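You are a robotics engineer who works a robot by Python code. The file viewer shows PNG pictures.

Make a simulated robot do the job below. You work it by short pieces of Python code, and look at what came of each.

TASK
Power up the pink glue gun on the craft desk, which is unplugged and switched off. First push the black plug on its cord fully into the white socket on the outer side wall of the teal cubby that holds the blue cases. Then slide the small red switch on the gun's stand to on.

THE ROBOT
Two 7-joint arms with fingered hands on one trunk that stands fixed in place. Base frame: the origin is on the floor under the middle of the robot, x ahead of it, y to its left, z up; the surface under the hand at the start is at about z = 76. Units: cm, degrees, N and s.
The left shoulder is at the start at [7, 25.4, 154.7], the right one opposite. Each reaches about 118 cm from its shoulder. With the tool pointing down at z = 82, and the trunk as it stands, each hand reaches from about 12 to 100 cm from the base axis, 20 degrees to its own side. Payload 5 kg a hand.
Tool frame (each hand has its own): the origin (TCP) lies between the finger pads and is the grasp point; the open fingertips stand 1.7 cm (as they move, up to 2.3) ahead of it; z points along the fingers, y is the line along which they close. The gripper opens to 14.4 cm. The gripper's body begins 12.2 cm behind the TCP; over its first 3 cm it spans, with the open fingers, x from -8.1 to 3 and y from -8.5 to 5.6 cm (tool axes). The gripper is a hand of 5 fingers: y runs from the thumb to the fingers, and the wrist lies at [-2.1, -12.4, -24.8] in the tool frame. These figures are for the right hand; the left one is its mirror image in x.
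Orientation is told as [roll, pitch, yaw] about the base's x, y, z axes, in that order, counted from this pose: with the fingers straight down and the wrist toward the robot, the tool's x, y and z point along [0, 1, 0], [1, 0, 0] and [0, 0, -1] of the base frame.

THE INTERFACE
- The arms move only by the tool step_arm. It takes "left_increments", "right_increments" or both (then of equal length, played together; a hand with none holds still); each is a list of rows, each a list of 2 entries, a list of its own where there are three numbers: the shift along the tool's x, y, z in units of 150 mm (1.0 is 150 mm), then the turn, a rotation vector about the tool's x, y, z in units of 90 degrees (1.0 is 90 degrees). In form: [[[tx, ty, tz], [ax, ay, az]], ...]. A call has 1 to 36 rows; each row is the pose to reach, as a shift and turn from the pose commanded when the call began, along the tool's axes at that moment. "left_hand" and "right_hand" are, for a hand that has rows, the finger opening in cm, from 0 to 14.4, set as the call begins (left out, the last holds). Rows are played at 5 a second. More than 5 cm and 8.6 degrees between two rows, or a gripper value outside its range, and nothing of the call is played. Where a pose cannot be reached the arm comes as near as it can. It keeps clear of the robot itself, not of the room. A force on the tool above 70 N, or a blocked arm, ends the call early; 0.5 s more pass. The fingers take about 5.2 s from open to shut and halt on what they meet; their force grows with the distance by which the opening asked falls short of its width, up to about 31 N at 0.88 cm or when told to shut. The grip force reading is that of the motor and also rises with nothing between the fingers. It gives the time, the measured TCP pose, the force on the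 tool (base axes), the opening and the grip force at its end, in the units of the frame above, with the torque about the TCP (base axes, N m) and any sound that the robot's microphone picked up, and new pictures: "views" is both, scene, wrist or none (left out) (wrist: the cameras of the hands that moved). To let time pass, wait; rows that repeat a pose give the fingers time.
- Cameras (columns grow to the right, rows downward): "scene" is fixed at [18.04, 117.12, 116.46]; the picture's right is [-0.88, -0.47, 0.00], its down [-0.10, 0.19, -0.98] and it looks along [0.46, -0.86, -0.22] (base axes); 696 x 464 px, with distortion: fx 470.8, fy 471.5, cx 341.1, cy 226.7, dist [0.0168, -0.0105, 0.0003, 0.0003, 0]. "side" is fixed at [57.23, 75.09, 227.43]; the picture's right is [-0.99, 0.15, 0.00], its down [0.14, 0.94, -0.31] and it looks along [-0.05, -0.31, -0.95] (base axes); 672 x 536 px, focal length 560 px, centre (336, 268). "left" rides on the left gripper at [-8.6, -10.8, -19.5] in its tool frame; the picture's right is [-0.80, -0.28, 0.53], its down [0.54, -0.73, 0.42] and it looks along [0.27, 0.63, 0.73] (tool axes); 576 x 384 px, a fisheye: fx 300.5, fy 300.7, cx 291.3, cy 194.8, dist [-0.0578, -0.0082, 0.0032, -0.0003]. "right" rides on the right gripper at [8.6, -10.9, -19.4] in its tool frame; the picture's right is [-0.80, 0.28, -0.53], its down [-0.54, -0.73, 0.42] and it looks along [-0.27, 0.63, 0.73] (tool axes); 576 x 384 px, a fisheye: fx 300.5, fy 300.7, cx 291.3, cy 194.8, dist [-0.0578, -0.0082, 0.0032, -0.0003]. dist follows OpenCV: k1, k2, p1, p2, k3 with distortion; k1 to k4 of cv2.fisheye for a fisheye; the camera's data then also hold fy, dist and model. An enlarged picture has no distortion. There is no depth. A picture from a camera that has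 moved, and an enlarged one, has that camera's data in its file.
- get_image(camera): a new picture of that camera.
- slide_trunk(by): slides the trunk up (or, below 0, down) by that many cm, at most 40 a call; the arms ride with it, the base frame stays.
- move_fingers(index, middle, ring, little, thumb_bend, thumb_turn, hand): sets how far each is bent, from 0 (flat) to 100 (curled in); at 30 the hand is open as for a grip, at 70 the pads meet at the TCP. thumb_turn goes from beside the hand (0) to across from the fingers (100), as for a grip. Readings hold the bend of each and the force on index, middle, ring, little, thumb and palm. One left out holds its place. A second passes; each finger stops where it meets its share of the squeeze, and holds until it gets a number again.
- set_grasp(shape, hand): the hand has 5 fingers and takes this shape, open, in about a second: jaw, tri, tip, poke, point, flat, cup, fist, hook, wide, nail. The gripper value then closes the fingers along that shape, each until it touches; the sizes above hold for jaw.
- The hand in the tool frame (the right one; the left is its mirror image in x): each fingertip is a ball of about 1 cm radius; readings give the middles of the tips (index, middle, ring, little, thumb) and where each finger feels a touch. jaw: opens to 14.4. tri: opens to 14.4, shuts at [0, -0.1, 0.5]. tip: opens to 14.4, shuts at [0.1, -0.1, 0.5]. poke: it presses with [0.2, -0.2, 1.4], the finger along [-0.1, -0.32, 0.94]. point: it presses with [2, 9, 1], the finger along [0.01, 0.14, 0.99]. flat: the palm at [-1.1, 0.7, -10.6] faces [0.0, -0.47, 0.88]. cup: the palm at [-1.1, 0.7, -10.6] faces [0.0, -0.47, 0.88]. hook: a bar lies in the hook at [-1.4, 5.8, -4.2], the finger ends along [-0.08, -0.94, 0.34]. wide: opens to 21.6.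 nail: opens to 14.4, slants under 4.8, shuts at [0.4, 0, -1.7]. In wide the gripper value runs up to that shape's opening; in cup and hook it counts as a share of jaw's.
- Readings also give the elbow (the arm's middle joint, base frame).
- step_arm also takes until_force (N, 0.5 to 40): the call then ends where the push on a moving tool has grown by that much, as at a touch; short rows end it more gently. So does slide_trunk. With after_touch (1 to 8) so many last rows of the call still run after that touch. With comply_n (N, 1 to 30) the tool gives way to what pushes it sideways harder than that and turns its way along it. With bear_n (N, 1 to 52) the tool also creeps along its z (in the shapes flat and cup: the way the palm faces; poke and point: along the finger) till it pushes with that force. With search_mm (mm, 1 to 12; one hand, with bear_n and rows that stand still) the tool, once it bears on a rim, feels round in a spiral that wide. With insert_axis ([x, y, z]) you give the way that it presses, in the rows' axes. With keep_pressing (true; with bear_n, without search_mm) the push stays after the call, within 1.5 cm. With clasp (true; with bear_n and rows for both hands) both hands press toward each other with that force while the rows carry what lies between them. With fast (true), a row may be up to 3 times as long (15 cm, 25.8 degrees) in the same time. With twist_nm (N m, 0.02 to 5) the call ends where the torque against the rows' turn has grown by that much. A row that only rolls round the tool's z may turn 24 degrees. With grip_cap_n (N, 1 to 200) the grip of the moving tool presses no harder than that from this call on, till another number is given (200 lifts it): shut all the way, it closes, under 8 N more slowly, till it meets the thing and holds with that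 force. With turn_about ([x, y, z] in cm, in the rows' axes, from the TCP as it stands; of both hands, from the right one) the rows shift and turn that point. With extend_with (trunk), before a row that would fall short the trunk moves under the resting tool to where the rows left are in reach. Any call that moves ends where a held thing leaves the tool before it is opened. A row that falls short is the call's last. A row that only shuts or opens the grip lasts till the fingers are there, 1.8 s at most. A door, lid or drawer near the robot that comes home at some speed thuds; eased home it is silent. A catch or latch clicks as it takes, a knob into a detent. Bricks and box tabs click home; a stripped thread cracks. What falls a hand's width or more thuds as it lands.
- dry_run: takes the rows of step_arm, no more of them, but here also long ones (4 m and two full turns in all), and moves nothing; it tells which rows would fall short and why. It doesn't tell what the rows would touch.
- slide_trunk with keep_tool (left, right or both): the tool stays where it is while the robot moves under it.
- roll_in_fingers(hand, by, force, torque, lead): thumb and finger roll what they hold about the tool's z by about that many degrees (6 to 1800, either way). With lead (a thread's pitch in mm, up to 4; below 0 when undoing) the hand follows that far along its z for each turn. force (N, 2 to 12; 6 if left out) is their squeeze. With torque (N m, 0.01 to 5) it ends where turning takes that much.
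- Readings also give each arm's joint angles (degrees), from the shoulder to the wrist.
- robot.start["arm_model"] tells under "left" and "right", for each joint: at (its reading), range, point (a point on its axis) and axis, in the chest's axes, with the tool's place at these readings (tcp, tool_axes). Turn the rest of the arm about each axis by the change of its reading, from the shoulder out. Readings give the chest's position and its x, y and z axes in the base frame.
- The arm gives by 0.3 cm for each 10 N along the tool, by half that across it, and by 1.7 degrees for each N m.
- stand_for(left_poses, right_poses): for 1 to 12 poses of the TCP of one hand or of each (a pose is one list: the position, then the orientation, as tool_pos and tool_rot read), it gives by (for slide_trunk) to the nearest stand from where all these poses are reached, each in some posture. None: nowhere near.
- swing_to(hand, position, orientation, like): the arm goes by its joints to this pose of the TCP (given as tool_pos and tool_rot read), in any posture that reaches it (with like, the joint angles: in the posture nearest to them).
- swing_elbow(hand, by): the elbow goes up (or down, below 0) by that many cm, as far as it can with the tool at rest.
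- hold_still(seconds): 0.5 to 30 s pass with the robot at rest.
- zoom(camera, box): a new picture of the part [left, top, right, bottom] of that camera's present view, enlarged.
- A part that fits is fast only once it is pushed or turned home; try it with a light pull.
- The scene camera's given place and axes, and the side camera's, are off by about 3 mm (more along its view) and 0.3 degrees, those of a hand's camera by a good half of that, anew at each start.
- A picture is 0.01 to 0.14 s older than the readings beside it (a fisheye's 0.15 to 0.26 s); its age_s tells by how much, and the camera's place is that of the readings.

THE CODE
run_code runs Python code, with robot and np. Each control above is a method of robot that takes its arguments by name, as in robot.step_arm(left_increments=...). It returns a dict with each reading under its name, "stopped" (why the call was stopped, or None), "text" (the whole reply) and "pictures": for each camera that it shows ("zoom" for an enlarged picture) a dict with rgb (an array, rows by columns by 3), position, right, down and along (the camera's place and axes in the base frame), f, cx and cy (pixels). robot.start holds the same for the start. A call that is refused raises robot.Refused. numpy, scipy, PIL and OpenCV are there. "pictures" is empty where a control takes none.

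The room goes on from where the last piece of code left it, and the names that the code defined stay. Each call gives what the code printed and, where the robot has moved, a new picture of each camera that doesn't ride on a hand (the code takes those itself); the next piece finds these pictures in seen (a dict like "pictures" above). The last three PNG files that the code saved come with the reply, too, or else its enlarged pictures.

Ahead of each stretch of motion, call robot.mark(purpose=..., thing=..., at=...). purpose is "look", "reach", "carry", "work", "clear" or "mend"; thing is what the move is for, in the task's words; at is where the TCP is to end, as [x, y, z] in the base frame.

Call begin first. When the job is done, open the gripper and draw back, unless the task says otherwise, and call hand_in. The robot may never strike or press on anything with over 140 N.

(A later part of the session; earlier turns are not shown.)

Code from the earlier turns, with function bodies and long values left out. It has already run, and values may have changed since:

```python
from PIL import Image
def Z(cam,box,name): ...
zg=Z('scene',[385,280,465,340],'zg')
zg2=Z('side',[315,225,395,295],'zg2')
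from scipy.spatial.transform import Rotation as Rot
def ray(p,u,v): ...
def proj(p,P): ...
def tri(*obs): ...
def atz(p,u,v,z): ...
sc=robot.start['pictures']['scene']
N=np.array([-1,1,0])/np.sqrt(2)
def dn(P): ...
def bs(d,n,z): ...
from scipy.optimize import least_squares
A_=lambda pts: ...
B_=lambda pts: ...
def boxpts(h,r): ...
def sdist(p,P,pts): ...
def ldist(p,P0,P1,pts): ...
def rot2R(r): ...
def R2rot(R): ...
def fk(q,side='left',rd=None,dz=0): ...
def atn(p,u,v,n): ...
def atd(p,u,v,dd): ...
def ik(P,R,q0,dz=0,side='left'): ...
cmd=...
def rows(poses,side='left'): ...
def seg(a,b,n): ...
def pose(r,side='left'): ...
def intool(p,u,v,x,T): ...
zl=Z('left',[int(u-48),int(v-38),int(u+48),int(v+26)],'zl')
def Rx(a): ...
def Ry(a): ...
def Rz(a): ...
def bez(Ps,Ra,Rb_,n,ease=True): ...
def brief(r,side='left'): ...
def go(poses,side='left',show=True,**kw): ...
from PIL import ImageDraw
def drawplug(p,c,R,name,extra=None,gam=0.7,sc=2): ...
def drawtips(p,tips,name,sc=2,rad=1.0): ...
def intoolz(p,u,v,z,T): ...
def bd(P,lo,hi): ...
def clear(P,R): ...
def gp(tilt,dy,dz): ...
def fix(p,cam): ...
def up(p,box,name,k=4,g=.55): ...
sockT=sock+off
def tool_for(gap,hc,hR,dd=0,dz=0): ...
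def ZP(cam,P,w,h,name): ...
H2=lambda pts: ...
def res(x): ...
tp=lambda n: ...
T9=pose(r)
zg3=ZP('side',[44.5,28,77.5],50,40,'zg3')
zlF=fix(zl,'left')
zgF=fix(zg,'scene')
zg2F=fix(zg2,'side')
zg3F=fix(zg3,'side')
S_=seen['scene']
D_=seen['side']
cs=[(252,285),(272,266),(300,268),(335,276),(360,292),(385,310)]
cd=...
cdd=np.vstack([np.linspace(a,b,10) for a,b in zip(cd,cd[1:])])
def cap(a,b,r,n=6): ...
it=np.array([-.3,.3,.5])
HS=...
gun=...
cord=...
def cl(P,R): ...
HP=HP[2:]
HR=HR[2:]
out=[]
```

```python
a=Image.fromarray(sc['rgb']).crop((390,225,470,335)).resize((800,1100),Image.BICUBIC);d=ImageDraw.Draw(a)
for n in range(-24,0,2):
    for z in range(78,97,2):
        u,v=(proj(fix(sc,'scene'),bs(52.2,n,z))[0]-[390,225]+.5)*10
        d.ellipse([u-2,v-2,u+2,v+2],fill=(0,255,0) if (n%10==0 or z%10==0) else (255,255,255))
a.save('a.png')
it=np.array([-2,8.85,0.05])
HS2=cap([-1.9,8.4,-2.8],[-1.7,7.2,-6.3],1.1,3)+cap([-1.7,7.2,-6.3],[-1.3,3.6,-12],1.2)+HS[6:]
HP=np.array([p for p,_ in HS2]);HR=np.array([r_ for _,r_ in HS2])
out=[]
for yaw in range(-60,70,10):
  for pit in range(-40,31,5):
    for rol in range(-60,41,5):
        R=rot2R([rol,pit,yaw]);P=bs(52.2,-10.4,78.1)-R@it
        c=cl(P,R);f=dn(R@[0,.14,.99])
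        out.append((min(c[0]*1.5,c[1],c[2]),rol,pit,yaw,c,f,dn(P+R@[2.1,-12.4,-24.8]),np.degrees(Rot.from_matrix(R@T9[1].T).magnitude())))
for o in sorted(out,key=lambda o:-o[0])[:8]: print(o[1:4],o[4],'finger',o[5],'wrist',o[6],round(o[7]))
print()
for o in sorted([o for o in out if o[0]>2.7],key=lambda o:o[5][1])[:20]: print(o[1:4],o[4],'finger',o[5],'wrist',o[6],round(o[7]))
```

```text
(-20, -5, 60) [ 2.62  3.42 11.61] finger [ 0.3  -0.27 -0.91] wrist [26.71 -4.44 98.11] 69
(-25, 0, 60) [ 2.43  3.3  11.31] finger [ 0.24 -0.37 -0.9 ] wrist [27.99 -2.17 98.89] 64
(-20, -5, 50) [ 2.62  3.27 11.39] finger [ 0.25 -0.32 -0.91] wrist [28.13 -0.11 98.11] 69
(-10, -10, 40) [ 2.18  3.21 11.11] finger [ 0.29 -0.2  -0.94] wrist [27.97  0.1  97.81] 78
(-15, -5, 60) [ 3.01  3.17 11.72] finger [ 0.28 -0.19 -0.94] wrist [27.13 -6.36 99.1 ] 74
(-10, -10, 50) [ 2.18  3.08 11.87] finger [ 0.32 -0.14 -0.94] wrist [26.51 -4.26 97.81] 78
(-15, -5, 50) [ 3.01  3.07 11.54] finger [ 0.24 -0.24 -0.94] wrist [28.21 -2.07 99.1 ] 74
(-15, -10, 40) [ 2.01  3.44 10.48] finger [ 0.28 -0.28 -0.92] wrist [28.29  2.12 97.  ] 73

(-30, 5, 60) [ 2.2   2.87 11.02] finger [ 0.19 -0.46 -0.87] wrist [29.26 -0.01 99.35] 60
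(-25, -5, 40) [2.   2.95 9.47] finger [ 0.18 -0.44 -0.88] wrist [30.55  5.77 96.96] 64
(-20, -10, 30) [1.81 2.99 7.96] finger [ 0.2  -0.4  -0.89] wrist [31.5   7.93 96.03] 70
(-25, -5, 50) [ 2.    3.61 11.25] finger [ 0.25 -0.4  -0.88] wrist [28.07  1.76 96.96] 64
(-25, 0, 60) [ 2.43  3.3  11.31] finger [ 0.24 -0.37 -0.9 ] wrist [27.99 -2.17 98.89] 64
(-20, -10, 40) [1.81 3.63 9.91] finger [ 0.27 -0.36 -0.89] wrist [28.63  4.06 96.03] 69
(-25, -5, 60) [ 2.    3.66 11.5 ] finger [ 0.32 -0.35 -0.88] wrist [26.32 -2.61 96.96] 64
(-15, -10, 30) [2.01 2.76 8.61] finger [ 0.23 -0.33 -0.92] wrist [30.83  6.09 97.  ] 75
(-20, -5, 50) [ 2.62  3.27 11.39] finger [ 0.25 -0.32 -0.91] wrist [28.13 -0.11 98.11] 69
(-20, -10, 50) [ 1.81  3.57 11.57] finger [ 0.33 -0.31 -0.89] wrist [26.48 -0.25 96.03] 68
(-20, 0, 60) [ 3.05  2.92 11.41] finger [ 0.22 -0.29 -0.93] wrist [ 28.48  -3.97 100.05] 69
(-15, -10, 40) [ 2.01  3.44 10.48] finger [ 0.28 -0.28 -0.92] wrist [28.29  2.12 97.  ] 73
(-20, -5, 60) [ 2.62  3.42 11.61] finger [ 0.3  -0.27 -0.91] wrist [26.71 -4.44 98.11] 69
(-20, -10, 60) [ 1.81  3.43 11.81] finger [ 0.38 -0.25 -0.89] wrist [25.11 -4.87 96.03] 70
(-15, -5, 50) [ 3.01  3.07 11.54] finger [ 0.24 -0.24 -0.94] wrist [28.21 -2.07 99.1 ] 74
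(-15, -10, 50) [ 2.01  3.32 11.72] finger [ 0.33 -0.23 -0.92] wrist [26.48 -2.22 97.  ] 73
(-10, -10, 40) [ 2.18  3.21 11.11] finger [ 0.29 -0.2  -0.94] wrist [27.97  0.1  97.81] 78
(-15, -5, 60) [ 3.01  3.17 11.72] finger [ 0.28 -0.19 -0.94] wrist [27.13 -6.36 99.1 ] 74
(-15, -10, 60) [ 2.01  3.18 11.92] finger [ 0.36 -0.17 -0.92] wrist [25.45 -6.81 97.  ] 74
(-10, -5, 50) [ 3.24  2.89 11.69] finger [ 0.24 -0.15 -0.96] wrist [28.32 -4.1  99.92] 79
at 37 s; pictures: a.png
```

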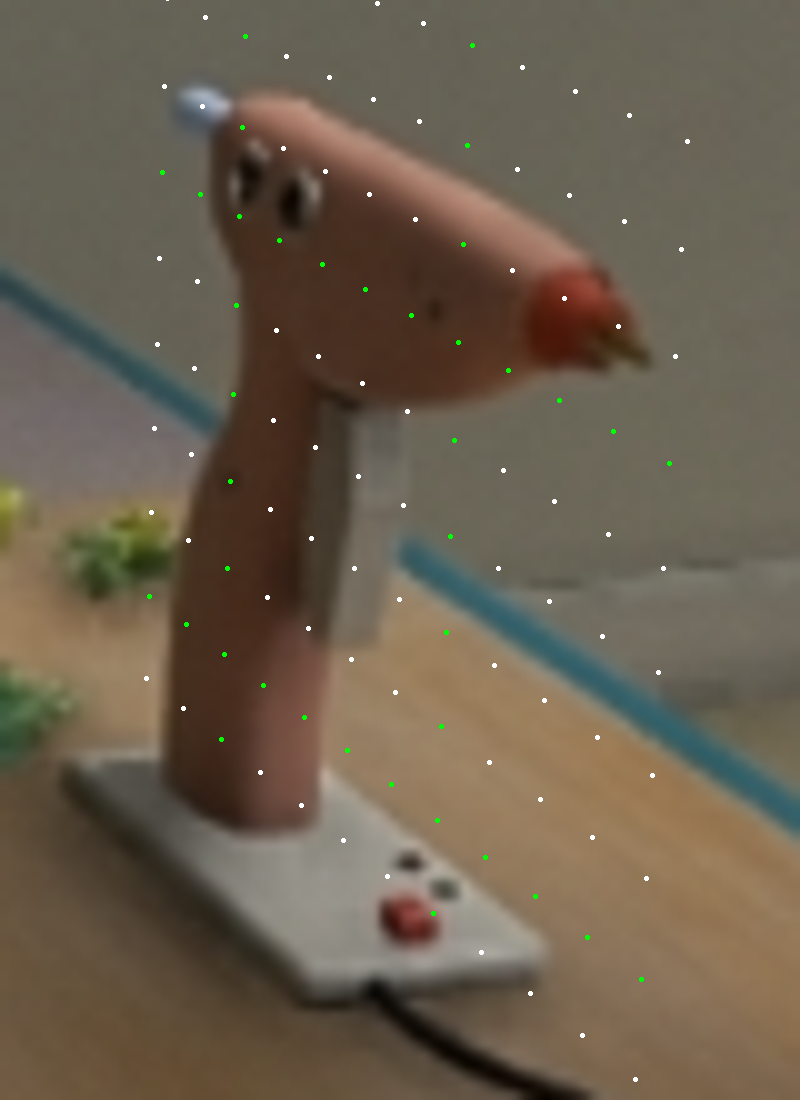

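```python
Rs=rot2R([-25,-5,42])
ts=lambda d,n,z:(bs(d,n,z)-Rs@it,Rs)
Ps=ts(50.5,-5,82)[0];print(dn(Ps),cl(Ps,Rs))
P0=T9[0]-N*.3;cmd['left']=(P0,T9[1])
ps=bez([P0,P0+bs(0,12,0),bs(48,16,92),Ps],T9[1],Rs,22)
HPp=np.array([p for p,_ in HS]);HRp=np.array([r_ for _,r_ in HS])
sv=HP,HR;HP,HR=HPp,HRp
for P,R in ps: print(dn(P),cl(P,R),dn(P+R@[2.1,-12.4,-24.8]))
HP,HR=sv
print(robot.dry_run(left_increments=rows(ps+[ts(52.2,-8,78.2),ts(52.2,-11,78.1)]))['text'])
```

```text
[41.86 -2.71 80.43] [ 5.9   3.31 10.99]
[89.4   8.81 88.8 ] [ 3.12 31.91  5.65] [72.4  30.71 86.62]
[89.15  9.74 88.82] [ 3.88 32.24  6.33] [72.23 31.76 87.38]
[88.61 10.76 88.86] [ 4.81 32.38  7.1 ] [71.78 32.9  88.31]
[87.66 11.8  88.91] [ 5.92 32.24  7.97] [70.96 34.03 89.42]
[86.25 12.78 88.99] [ 6.78 31.75  8.95] [69.68 35.05 90.66]
[84.31 13.63 89.07] [ 7.28 30.87 10.14] [67.9  35.89 92.02]
[81.86 14.3  89.15] [ 7.82 29.58 11.64] [65.62 36.45 93.46]
[78.91 14.72 89.2 ] [ 8.37 27.92 13.12] [62.86 36.69 94.93]
[75.54 14.85 89.2 ] [ 8.9  25.97 13.74] [59.69 36.54 96.39]
[71.85 14.68 89.13] [ 9.38 23.64 14.25] [56.21 35.98 97.78]
[67.96 14.19 88.95] [ 9.77 20.99 14.88] [52.53 34.99 99.07]
[64.01 13.37 88.66] [10.05 18.39 16.01] [ 48.79  33.59 100.2 ]
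[60.12 12.25 88.23] [10.18 16.03 15.83] [ 45.13  31.8  101.13]
[56.45 10.86 87.66] [10.16 14.07 13.95] [ 41.67  29.66 101.84]
[53.1   9.24 86.94] [ 9.97 11.9  12.67] [ 38.53  27.25 102.32]
[50.15  7.44 86.09] [ 9.62 10.07 12.03] [ 35.78  24.64 102.55]
[47.67  5.55 85.14] [ 9.13  8.95 11.86] [ 33.48  21.91 102.57]
[45.67  3.62 84.11] [ 8.53  8.43 11.25] [ 31.65  19.18 102.4 ]
[44.14  1.74 83.07] [ 7.85  7.95 10.94] [ 30.27  16.55 102.08]
[43.05  0.   82.07] [ 6.97  7.48 10.87] [ 29.3   14.14 101.67]
[42.31 -1.51 81.17] [ 6.08  6.88 10.95] [ 28.67  12.05 101.24]
[41.86 -2.71 80.43] [ 5.35  6.39 11.11] [ 28.29  10.4  100.86]
every row is in reach
left fingertips at the last pose, as now bent (base frame): [[36.8, 25.0, 75.9], [33.0, 27.5, 81.6], [31.0, 29.1, 81.6], [29.5, 30.4, 81.8], [34.6, 25.9, 81.6]]
at 37 s; pictures: scene, side
```

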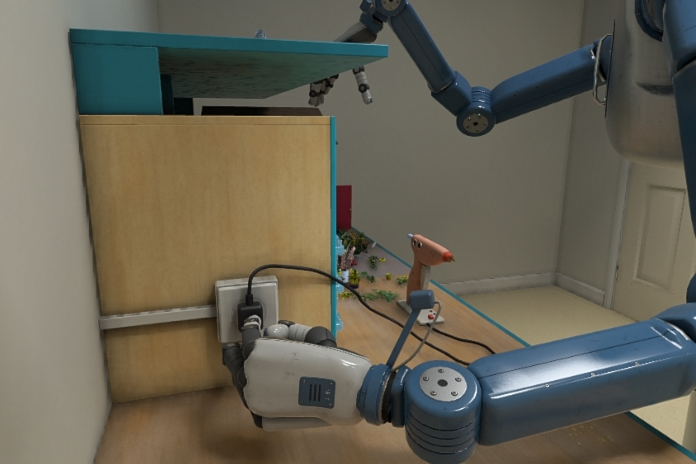

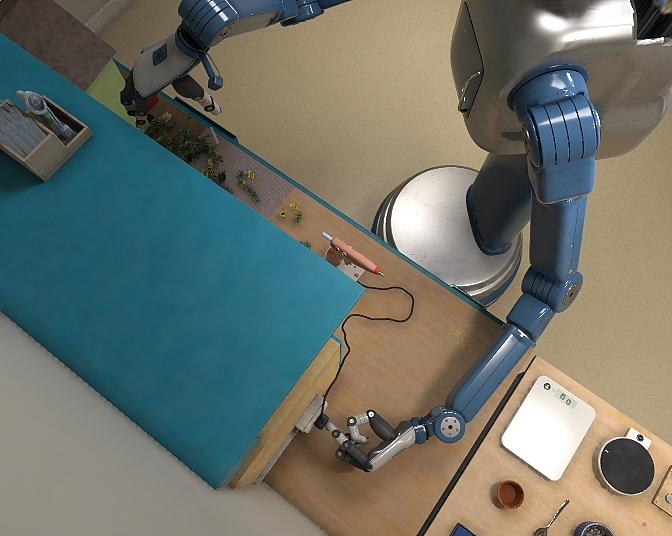

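```python
robot.mark(purpose='reach',thing='small red switch',at=[float(x) for x in ts(52.2,-8.5,78.15)[0]])
r=go(ps,show=False);print(r['stopped'],dn(r['left_tool_pos']),r['left_tool_rot'])
if not r['stopped']:
    r=robot.set_grasp(shape='point',hand='left')
brief(r);TA=pose(r)
print('tip',dn(TA[0]+TA[1]@r['left_fingertips'][0]))
sw=bs(52.2,-10.85,77.7)
zaA=ZP('scene',sw+bs(-3,3,6),180,120,'za4');zlA=ZP('left',sw+N*3,150,150,'zl4');zbA=ZP('side',sockT+N*3,60,48,'zb4')
```

```text
None [42.   -1.99 80.24] [-24.4, -5.1, 41.4]
stopped: None t 44.4
left_tool_pos: [31.1, 28.33, 80.22]
left_tool_rot: [-24.5, -5.2, 41.6]
left_ft_force: [-0.3, -0.7, 0.8]
left_wrist_torque: [0.02, 0.05, -0.03]
left_finger_gap: 0.0
left_finger_force: 0.1
left_shape: point
left_bend: [25.0, 98.0, 97.0, 97.0, 96.0, 59.0]
left_finger forces: [0.0, 0.1, 0.0, 0.1, 0.0, 0.0]
left_fingertips: [[-1.97, 9.42, -0.27], [1.33, -1.01, -7.83], [3.5, -1.45, -8.19], [5.24, -1.47, -8.85], [-2.62, 4.58, -3.83]]
left_joint angles: [-57.0, -5.6, 7.0, 141.7, -4.9, -36.9, 44.2]
left_elbow: [-30.19, 21.25, 108.33]
chest position: [0.43, 0.11, 136.78]
TCP dnz [42.02 -1.96 80.22]
tip [51.19 -4.19 82.13]
at 44 s; pictures: scene, side, za4.png, zl4.png, zb4.png
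```

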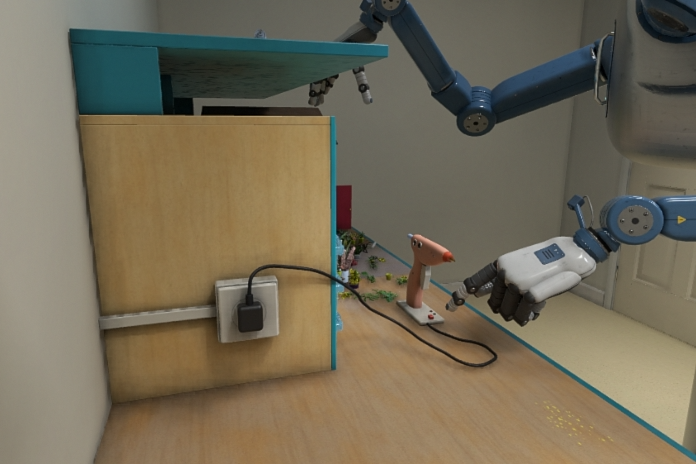

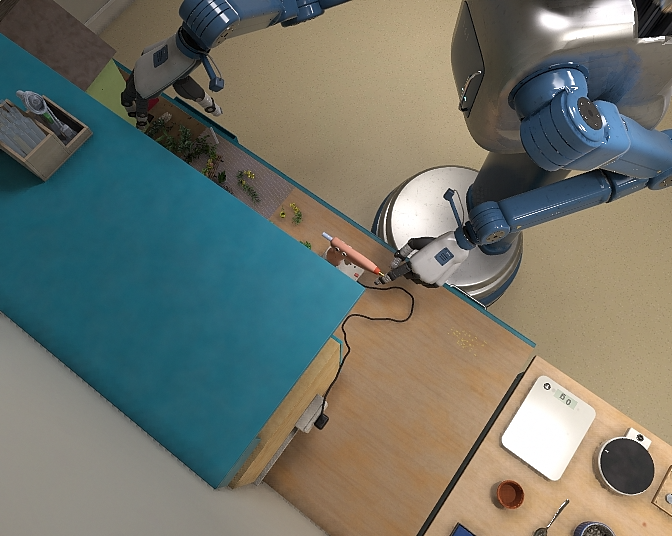

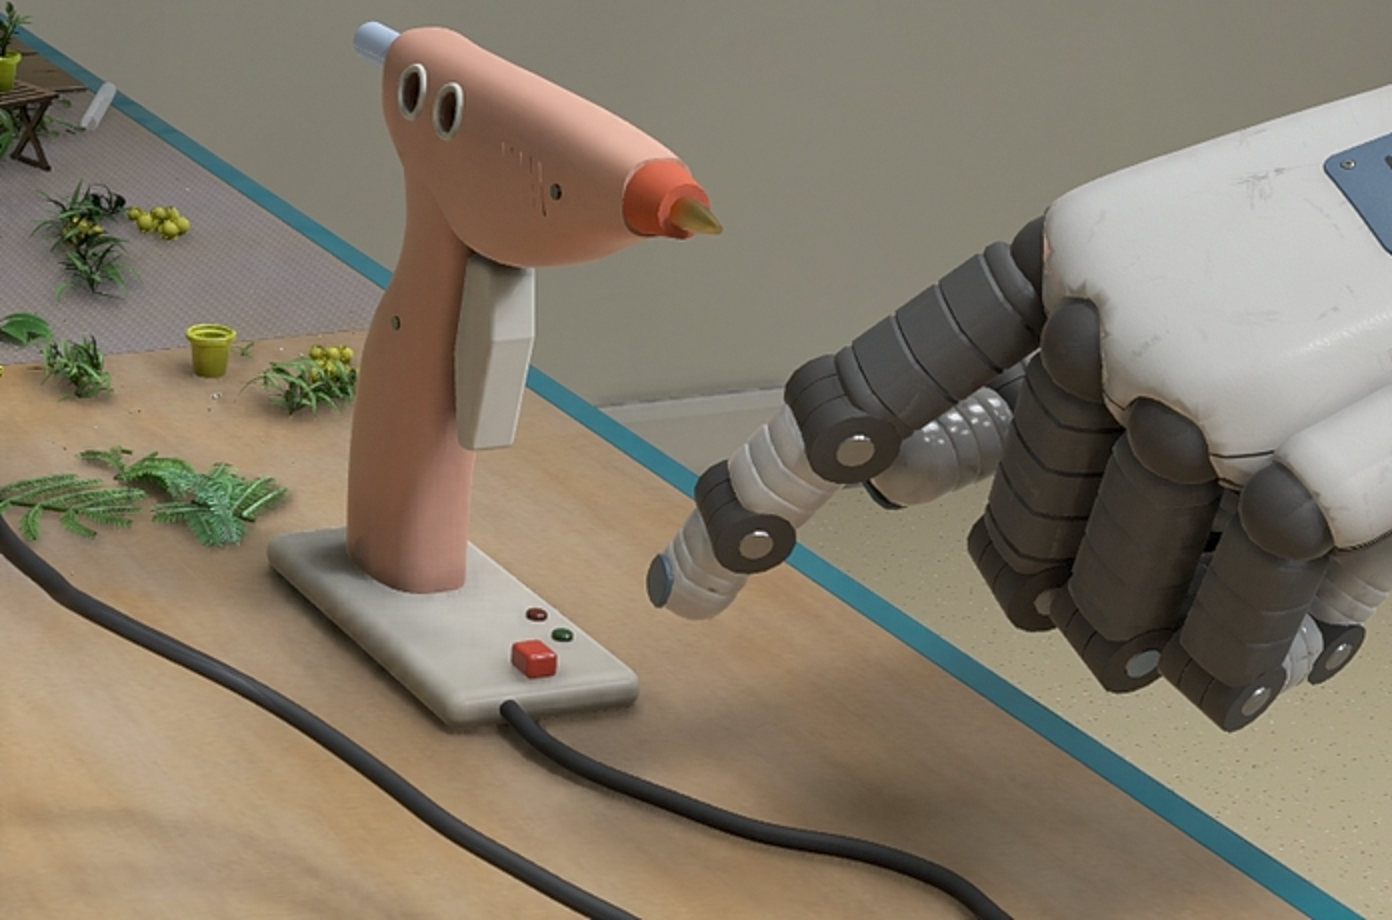

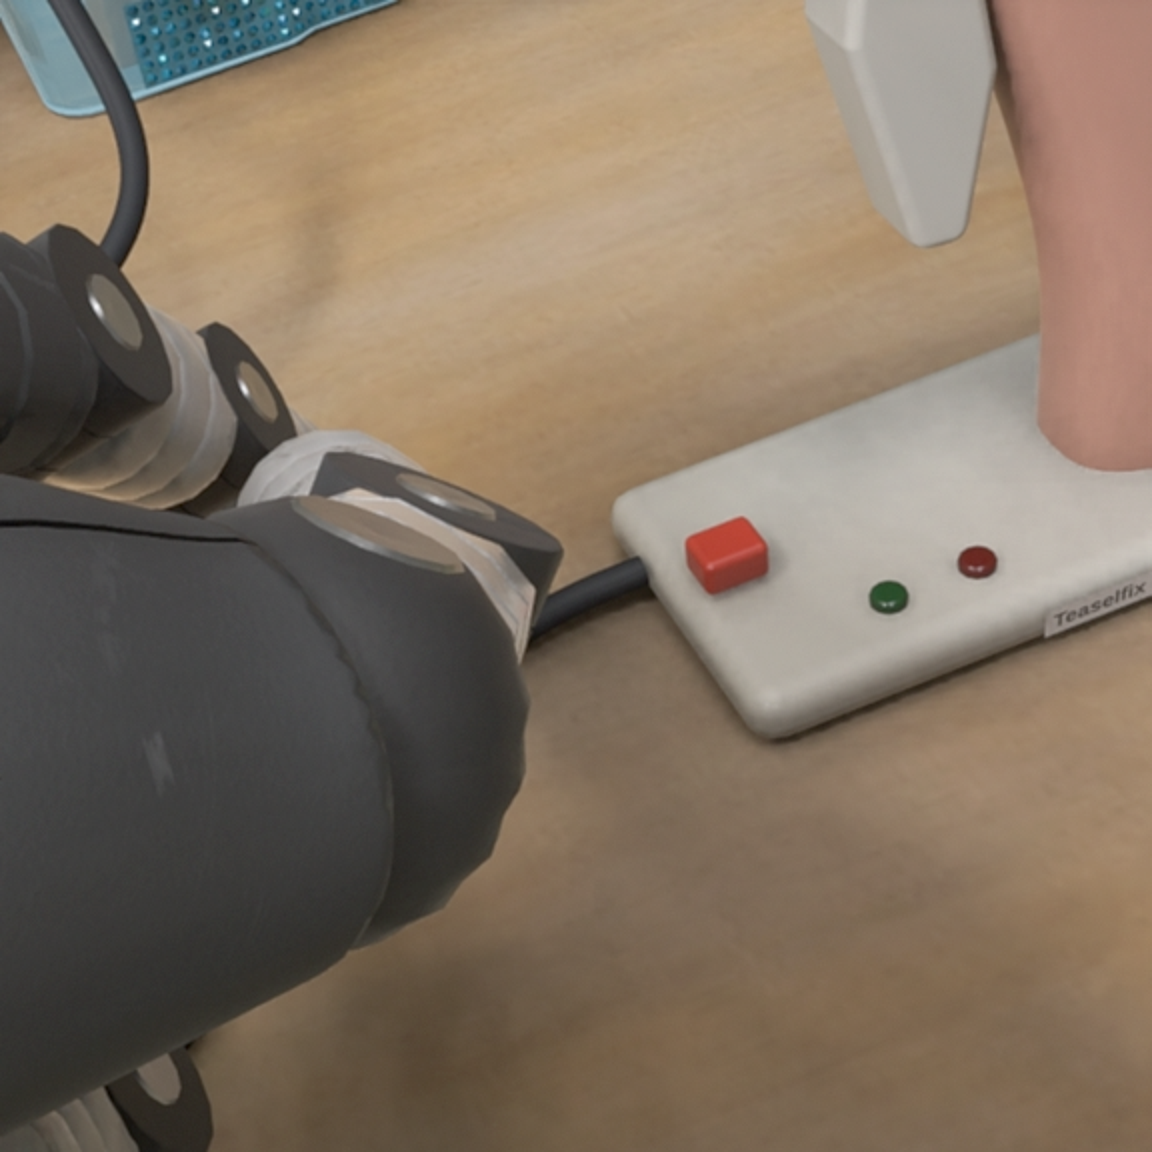

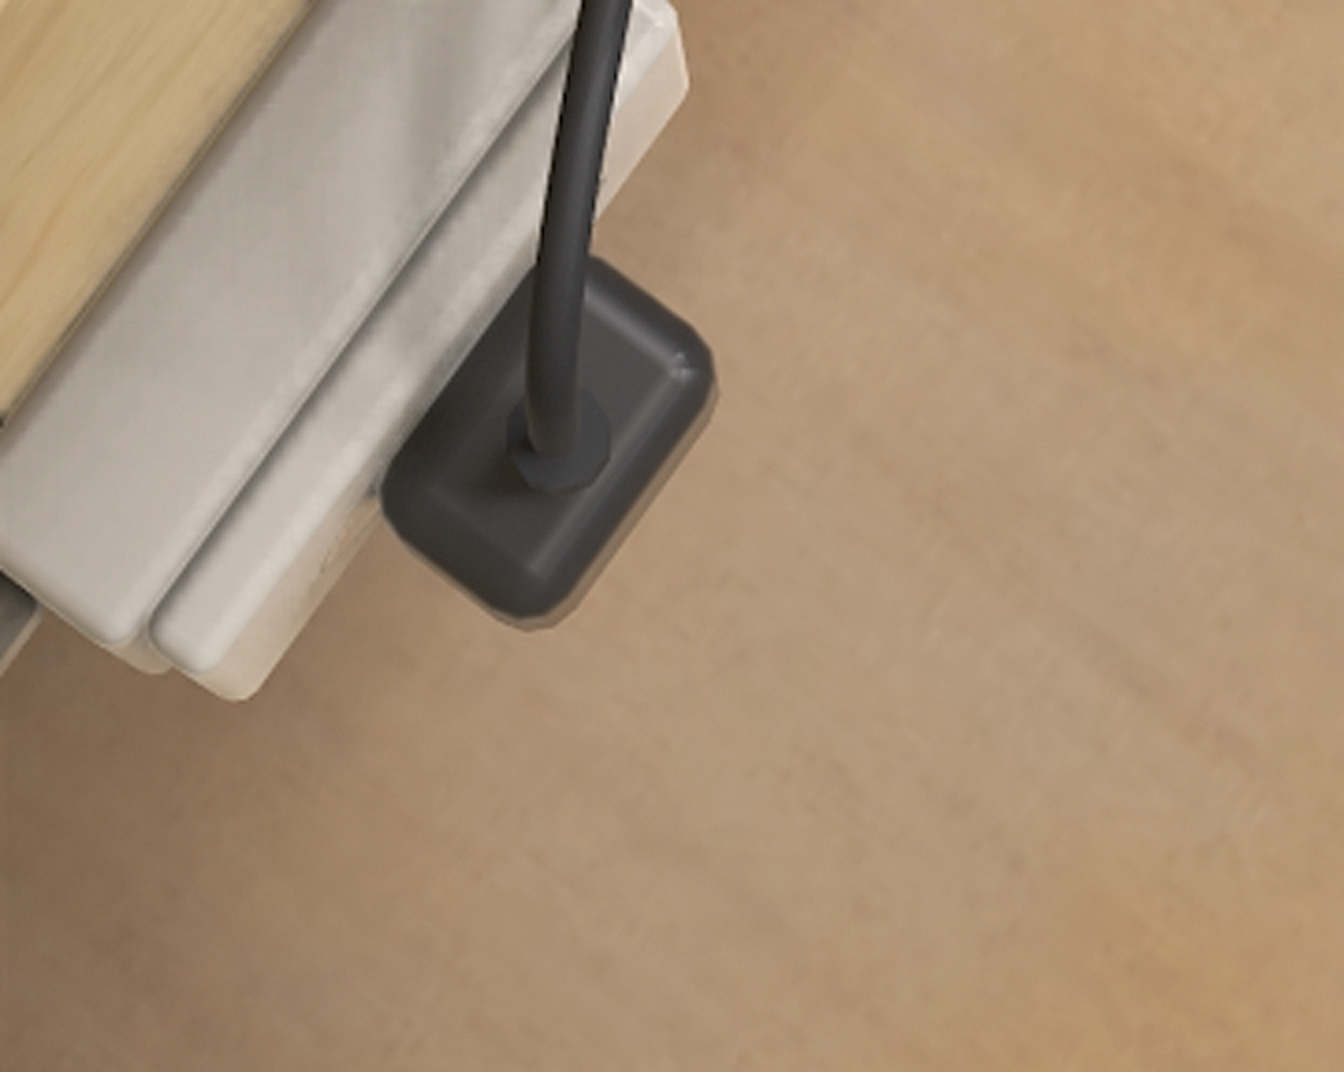

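```python
it=np.array(r['left_fingertips'][0]);cmd['left']=TA;Rs=TA[1]
ts=lambda d,n,z:(bs(d,n,z)-Rs@it,Rs)
print('tip in scene',proj(fix(zaA,'scene'),TA[0]+Rs@it)*2,'switch in hand cam',proj(fix(zlA,'left'),sw)*2)
ps=[ts(*a) for a in [(51.4,-4.8,81.3),(51.8,-5.8,80.1),(52.1,-6.8,79.1),(52.2,-7.7,78.55),(52.2,-8.3,78.35)]]
d=robot.dry_run(left_increments=rows(ps+[ts(52.2,-11,78.1)]))['text'];print(d)
if 'short' not in d:
    r=go(ps);TB=pose(r)
    print('tip',dn(TB[0]+TB[1]@r['left_fingertips'][0]))
    zaB=ZP('scene',sw+bs(0,1,1),75,50,'za4');zlB=ZP('left',sw+N*1,80,80,'zl4');zbB=ZP('side',sw+N*1,50,40,'zb4')
```

```text
tip in scene [[704.7  579.48]] switch in hand cam [[732.44 544.85]]
every row is in reach
left fingertips at the last pose, as now bent (base frame): [[44.6, 29.0, 77.9], [32.4, 26.5, 82.4], [30.6, 27.8, 81.9], [29.4, 29.2, 81.7], [40.2, 26.3, 80.9]]
stopped: None t 45.8
left_tool_pos: [34.47, 26.19, 76.26]
left_tool_rot: [-24.5, -5.1, 41.5]
left_ft_force: [0.0, 0.1, -0.9]
left_wrist_torque: [-0.01, 0.0, -0.01]
left_finger_gap: 0.0
left_finger_force: 0.0
left_shape: point
left_bend: [28.0, 100.0, 100.0, 100.0, 99.0, 87.0]
left_finger forces: [0.0, 0.1, 0.0, 0.0, 0.0, 0.0]
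left_fingertips: [[-2.0, 8.87, -0.05], [1.41, -0.99, -8.18], [3.43, -1.34, -8.95], [5.2, -1.43, -9.48], [-2.58, 4.45, -3.83]]
left_joint angles: [-51.1, 0.5, 0.4, 135.4, -17.4, -38.6, 58.3]
left_elbow: [-27.29, 25.83, 104.46]
left joints allow a turn about the tool's z of: [320.0, -10.0]
chest position: [0.47, 0.14, 136.75]
TCP dnz [42.89 -5.85 76.26]
tip [51.52 -8.19 77.92]
at 46 s; pictures: scene, side, za4.png, zl4.png, zb4.png
```

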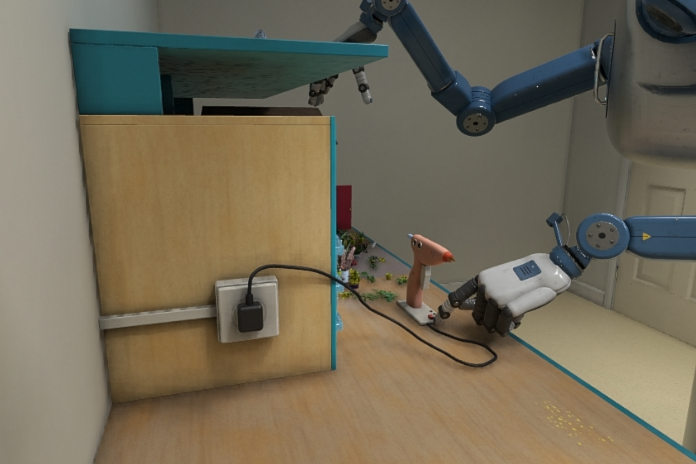

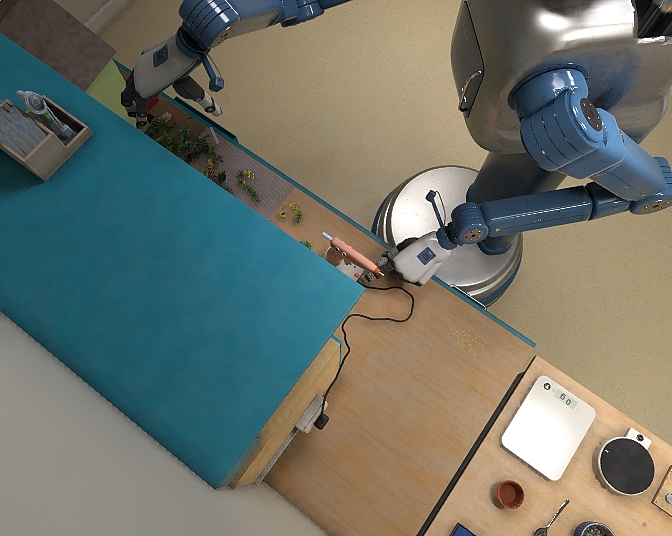

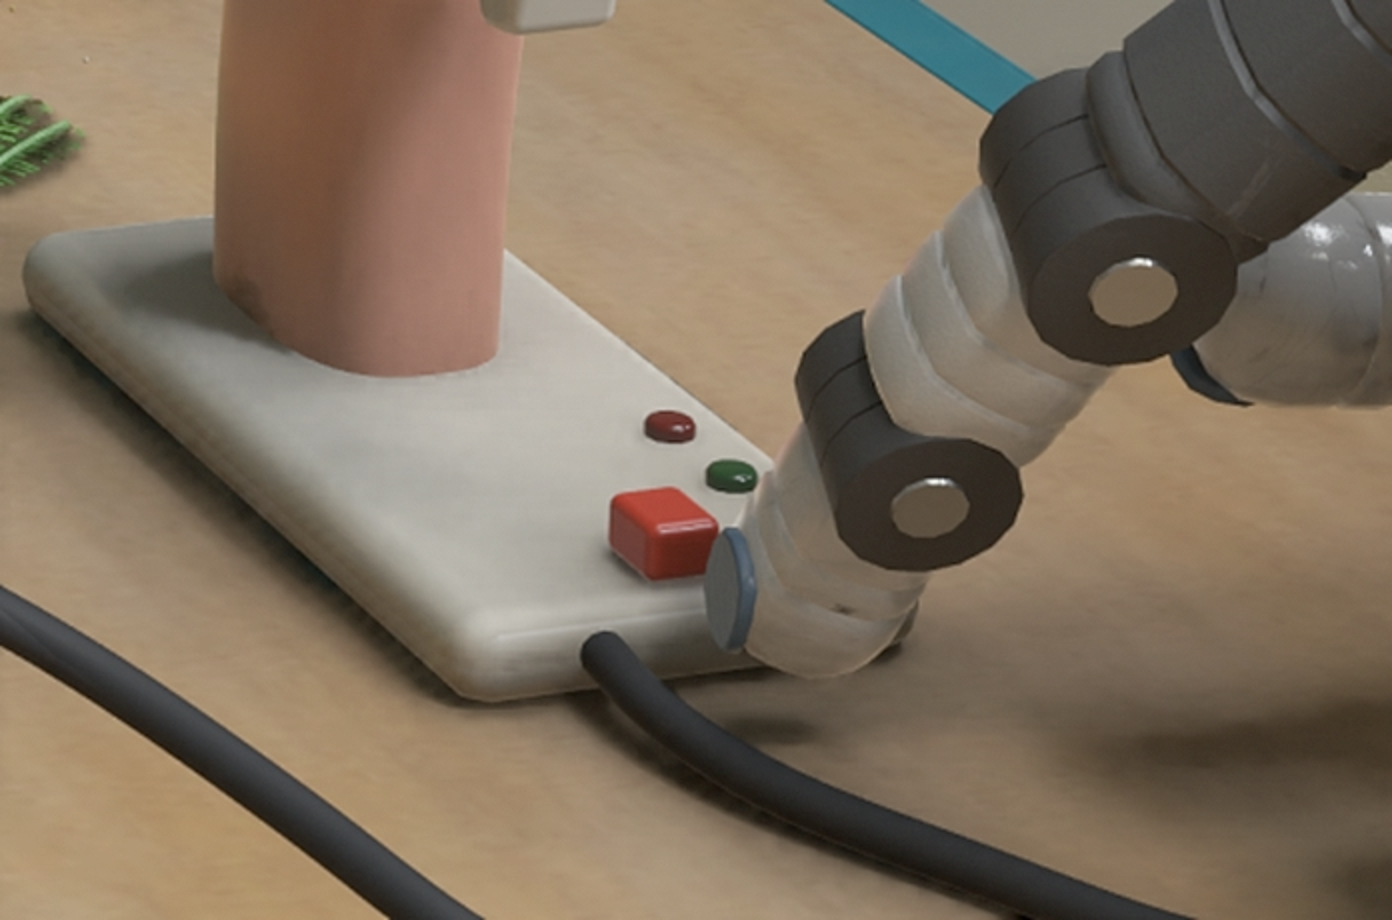

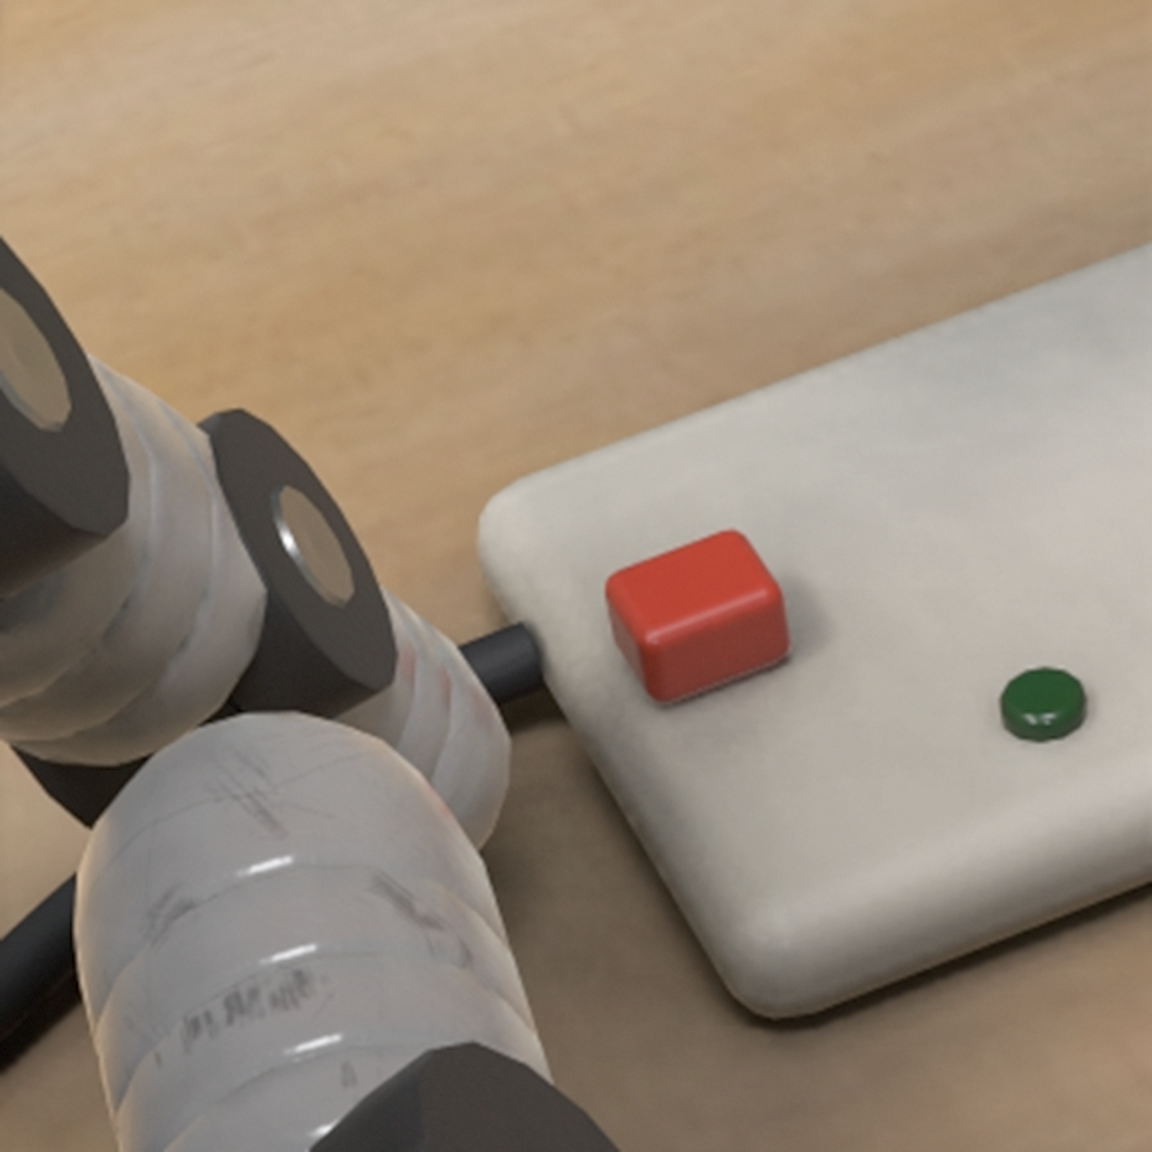

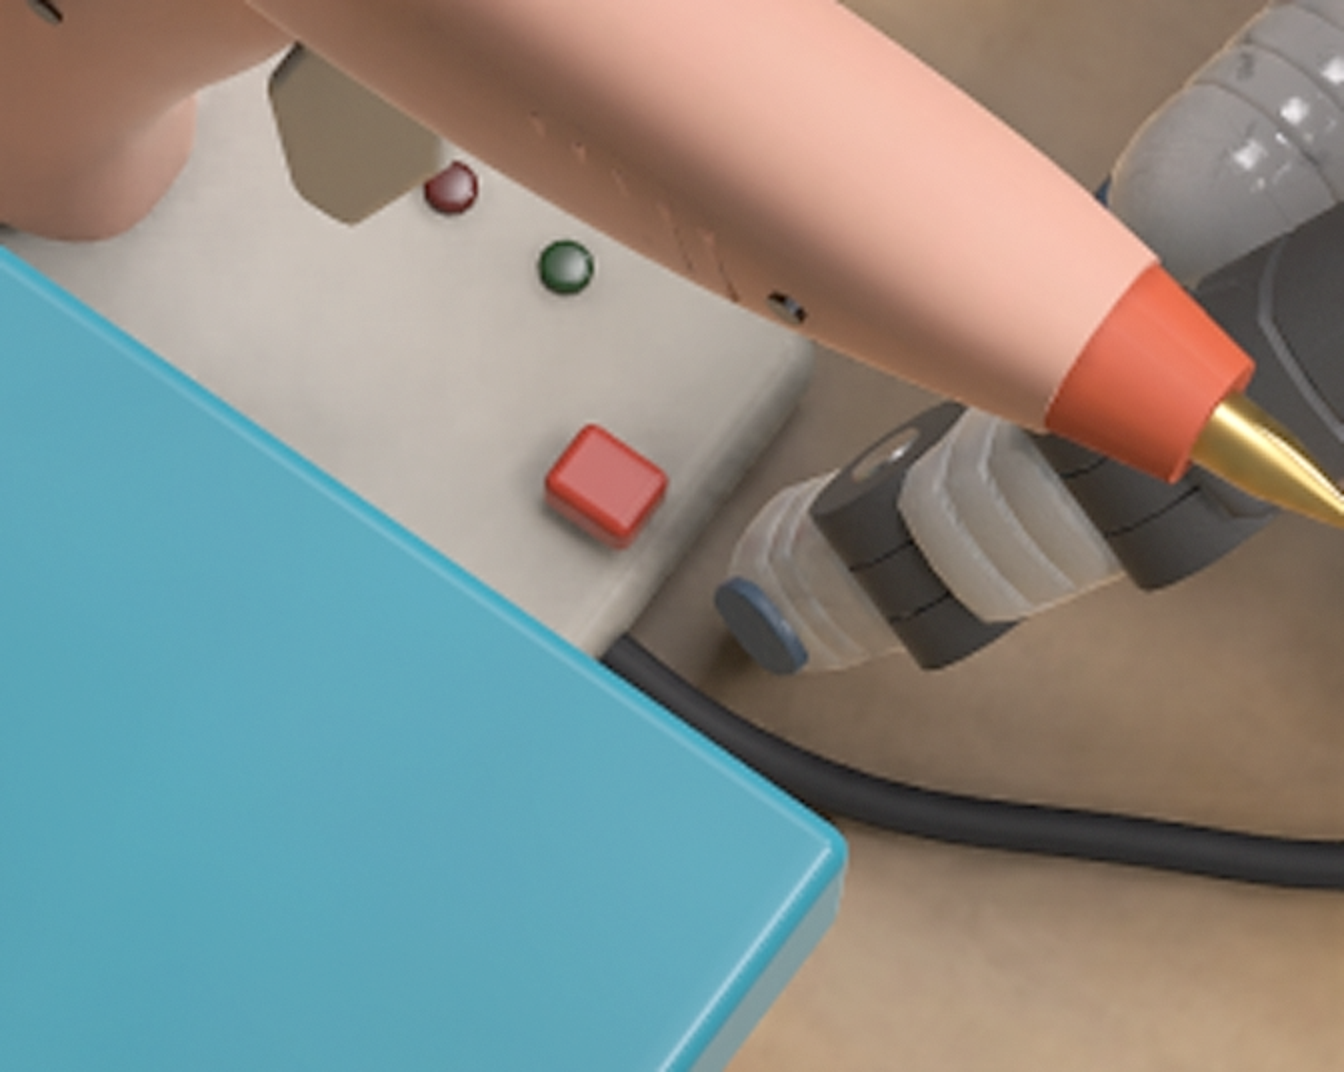

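```python
a,b,l=fix(zaB,'scene'),fix(zbB,'side'),fix(zlB,'left')
print('switch top',dn(tri((a,*H2((663,505))),(b,*H2((607,480))),(l,*H2((692,580))))[0]),dn(tri((a,*H2((663,505))),(b,*H2((607,480))))[0]))
print('switch front bottom',dn(atn(a,*H2((680,577)),-10.33)))
print('nail',dn(tri((a,*H2((726,590))),(b,*H2((758,627))))[0]))
def res(x):
    P=boxpts([x[3]]*3,x[3])+bs(*x[:3])
    return np.r_[sdist(a,P,H2([(765,662),(800,676),(835,676),(870,660),(897,632)])),sdist(b,P,H2([(733,560),(750,522),(810,671),(835,668)])),sdist(l,P,H2([(511,745),(507,800),(487,845)]))*.6,(x[3]-.97)*20]
s=least_squares(res,[51.5,-8.2,78,1]);print(s.x,s.fun)
```

```text
switch top [ 52.27 -10.8   77.79] [ 52.25 -10.84  77.76]
switch front bottom [ 52.28 -10.33  77.12]
nail [52.62 -8.64 77.72]
[51.77 -8.3  77.85  0.99] [ 0.84  1.03  1.01  0.7   1.71  3.14  3.   -0.74 -3.57 -5.35 -2.59  0.42
  0.5 ]
at 46 s; pictures: none, as the robot has not moved
```

```python
cmd['left']=TB
rel=lambda d,n,z:(TB[0]+bs(d,n,z),TB[1])
ps=[rel(.3,-.25,.15),rel(.52,-.55,.23)]+[rel(.52,-n,.23) for n in np.arange(.8,2.21,.2)]
robot.mark(purpose='work',thing='small red switch',at=[float(x) for x in ps[-1][0]])
r=go(ps,until_force=6);TC=pose(r)
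print('tip',dn(TC[0]+TC[1]@r['left_fingertips'][0]),dn(r['left_ft_force']))
zaC=ZP('scene',sw+bs(0,1,1),75,50,'za4');zlC=ZP('left',sw,80,80,'zl4');zbC=ZP('side',sw+N*1,50,40,'zb4')
```

```text
stopped: None t 48.3
left_tool_pos: [36.43, 24.92, 76.32]
left_tool_rot: [-24.6, -5.1, 41.6]
left_ft_force: [-0.8, 0.4, 1.2]
left_wrist_torque: [0.04, -0.12, 0.09]
left_finger_gap: 0.0
left_finger_force: 0.0
left_shape: point
left_bend: [28.0, 100.0, 100.0, 100.0, 99.0, 87.0]
left_finger forces: [1.4, 0.1, 0.0, 0.0, 0.0, 0.0]
left_fingertips: [[-2.0, 8.87, -0.05], [1.41, -0.99, -8.18], [3.43, -1.34, -8.95], [5.2, -1.43, -9.48], [-2.58, 4.45, -3.83]]
left_touch: [[-2.5, 8.85, 0.56], -, -, -, -]
left_joint angles: [-47.2, 13.5, -8.5, 135.0, -28.6, -47.0, 77.9]
left_elbow: [-24.08, 35.88, 102.98]
left joints allow a turn about the tool's z of: [310.0, -30.0]
chest position: [0.39, 0.11, 136.73]
heard: click
TCP dnz [43.38 -8.14 76.32]
tip [ 52.02 -10.45  77.98] [-0.28  0.85  1.2 ]
at 48 s; pictures: scene, side, za4.png, zl4.png, zb4.png
```

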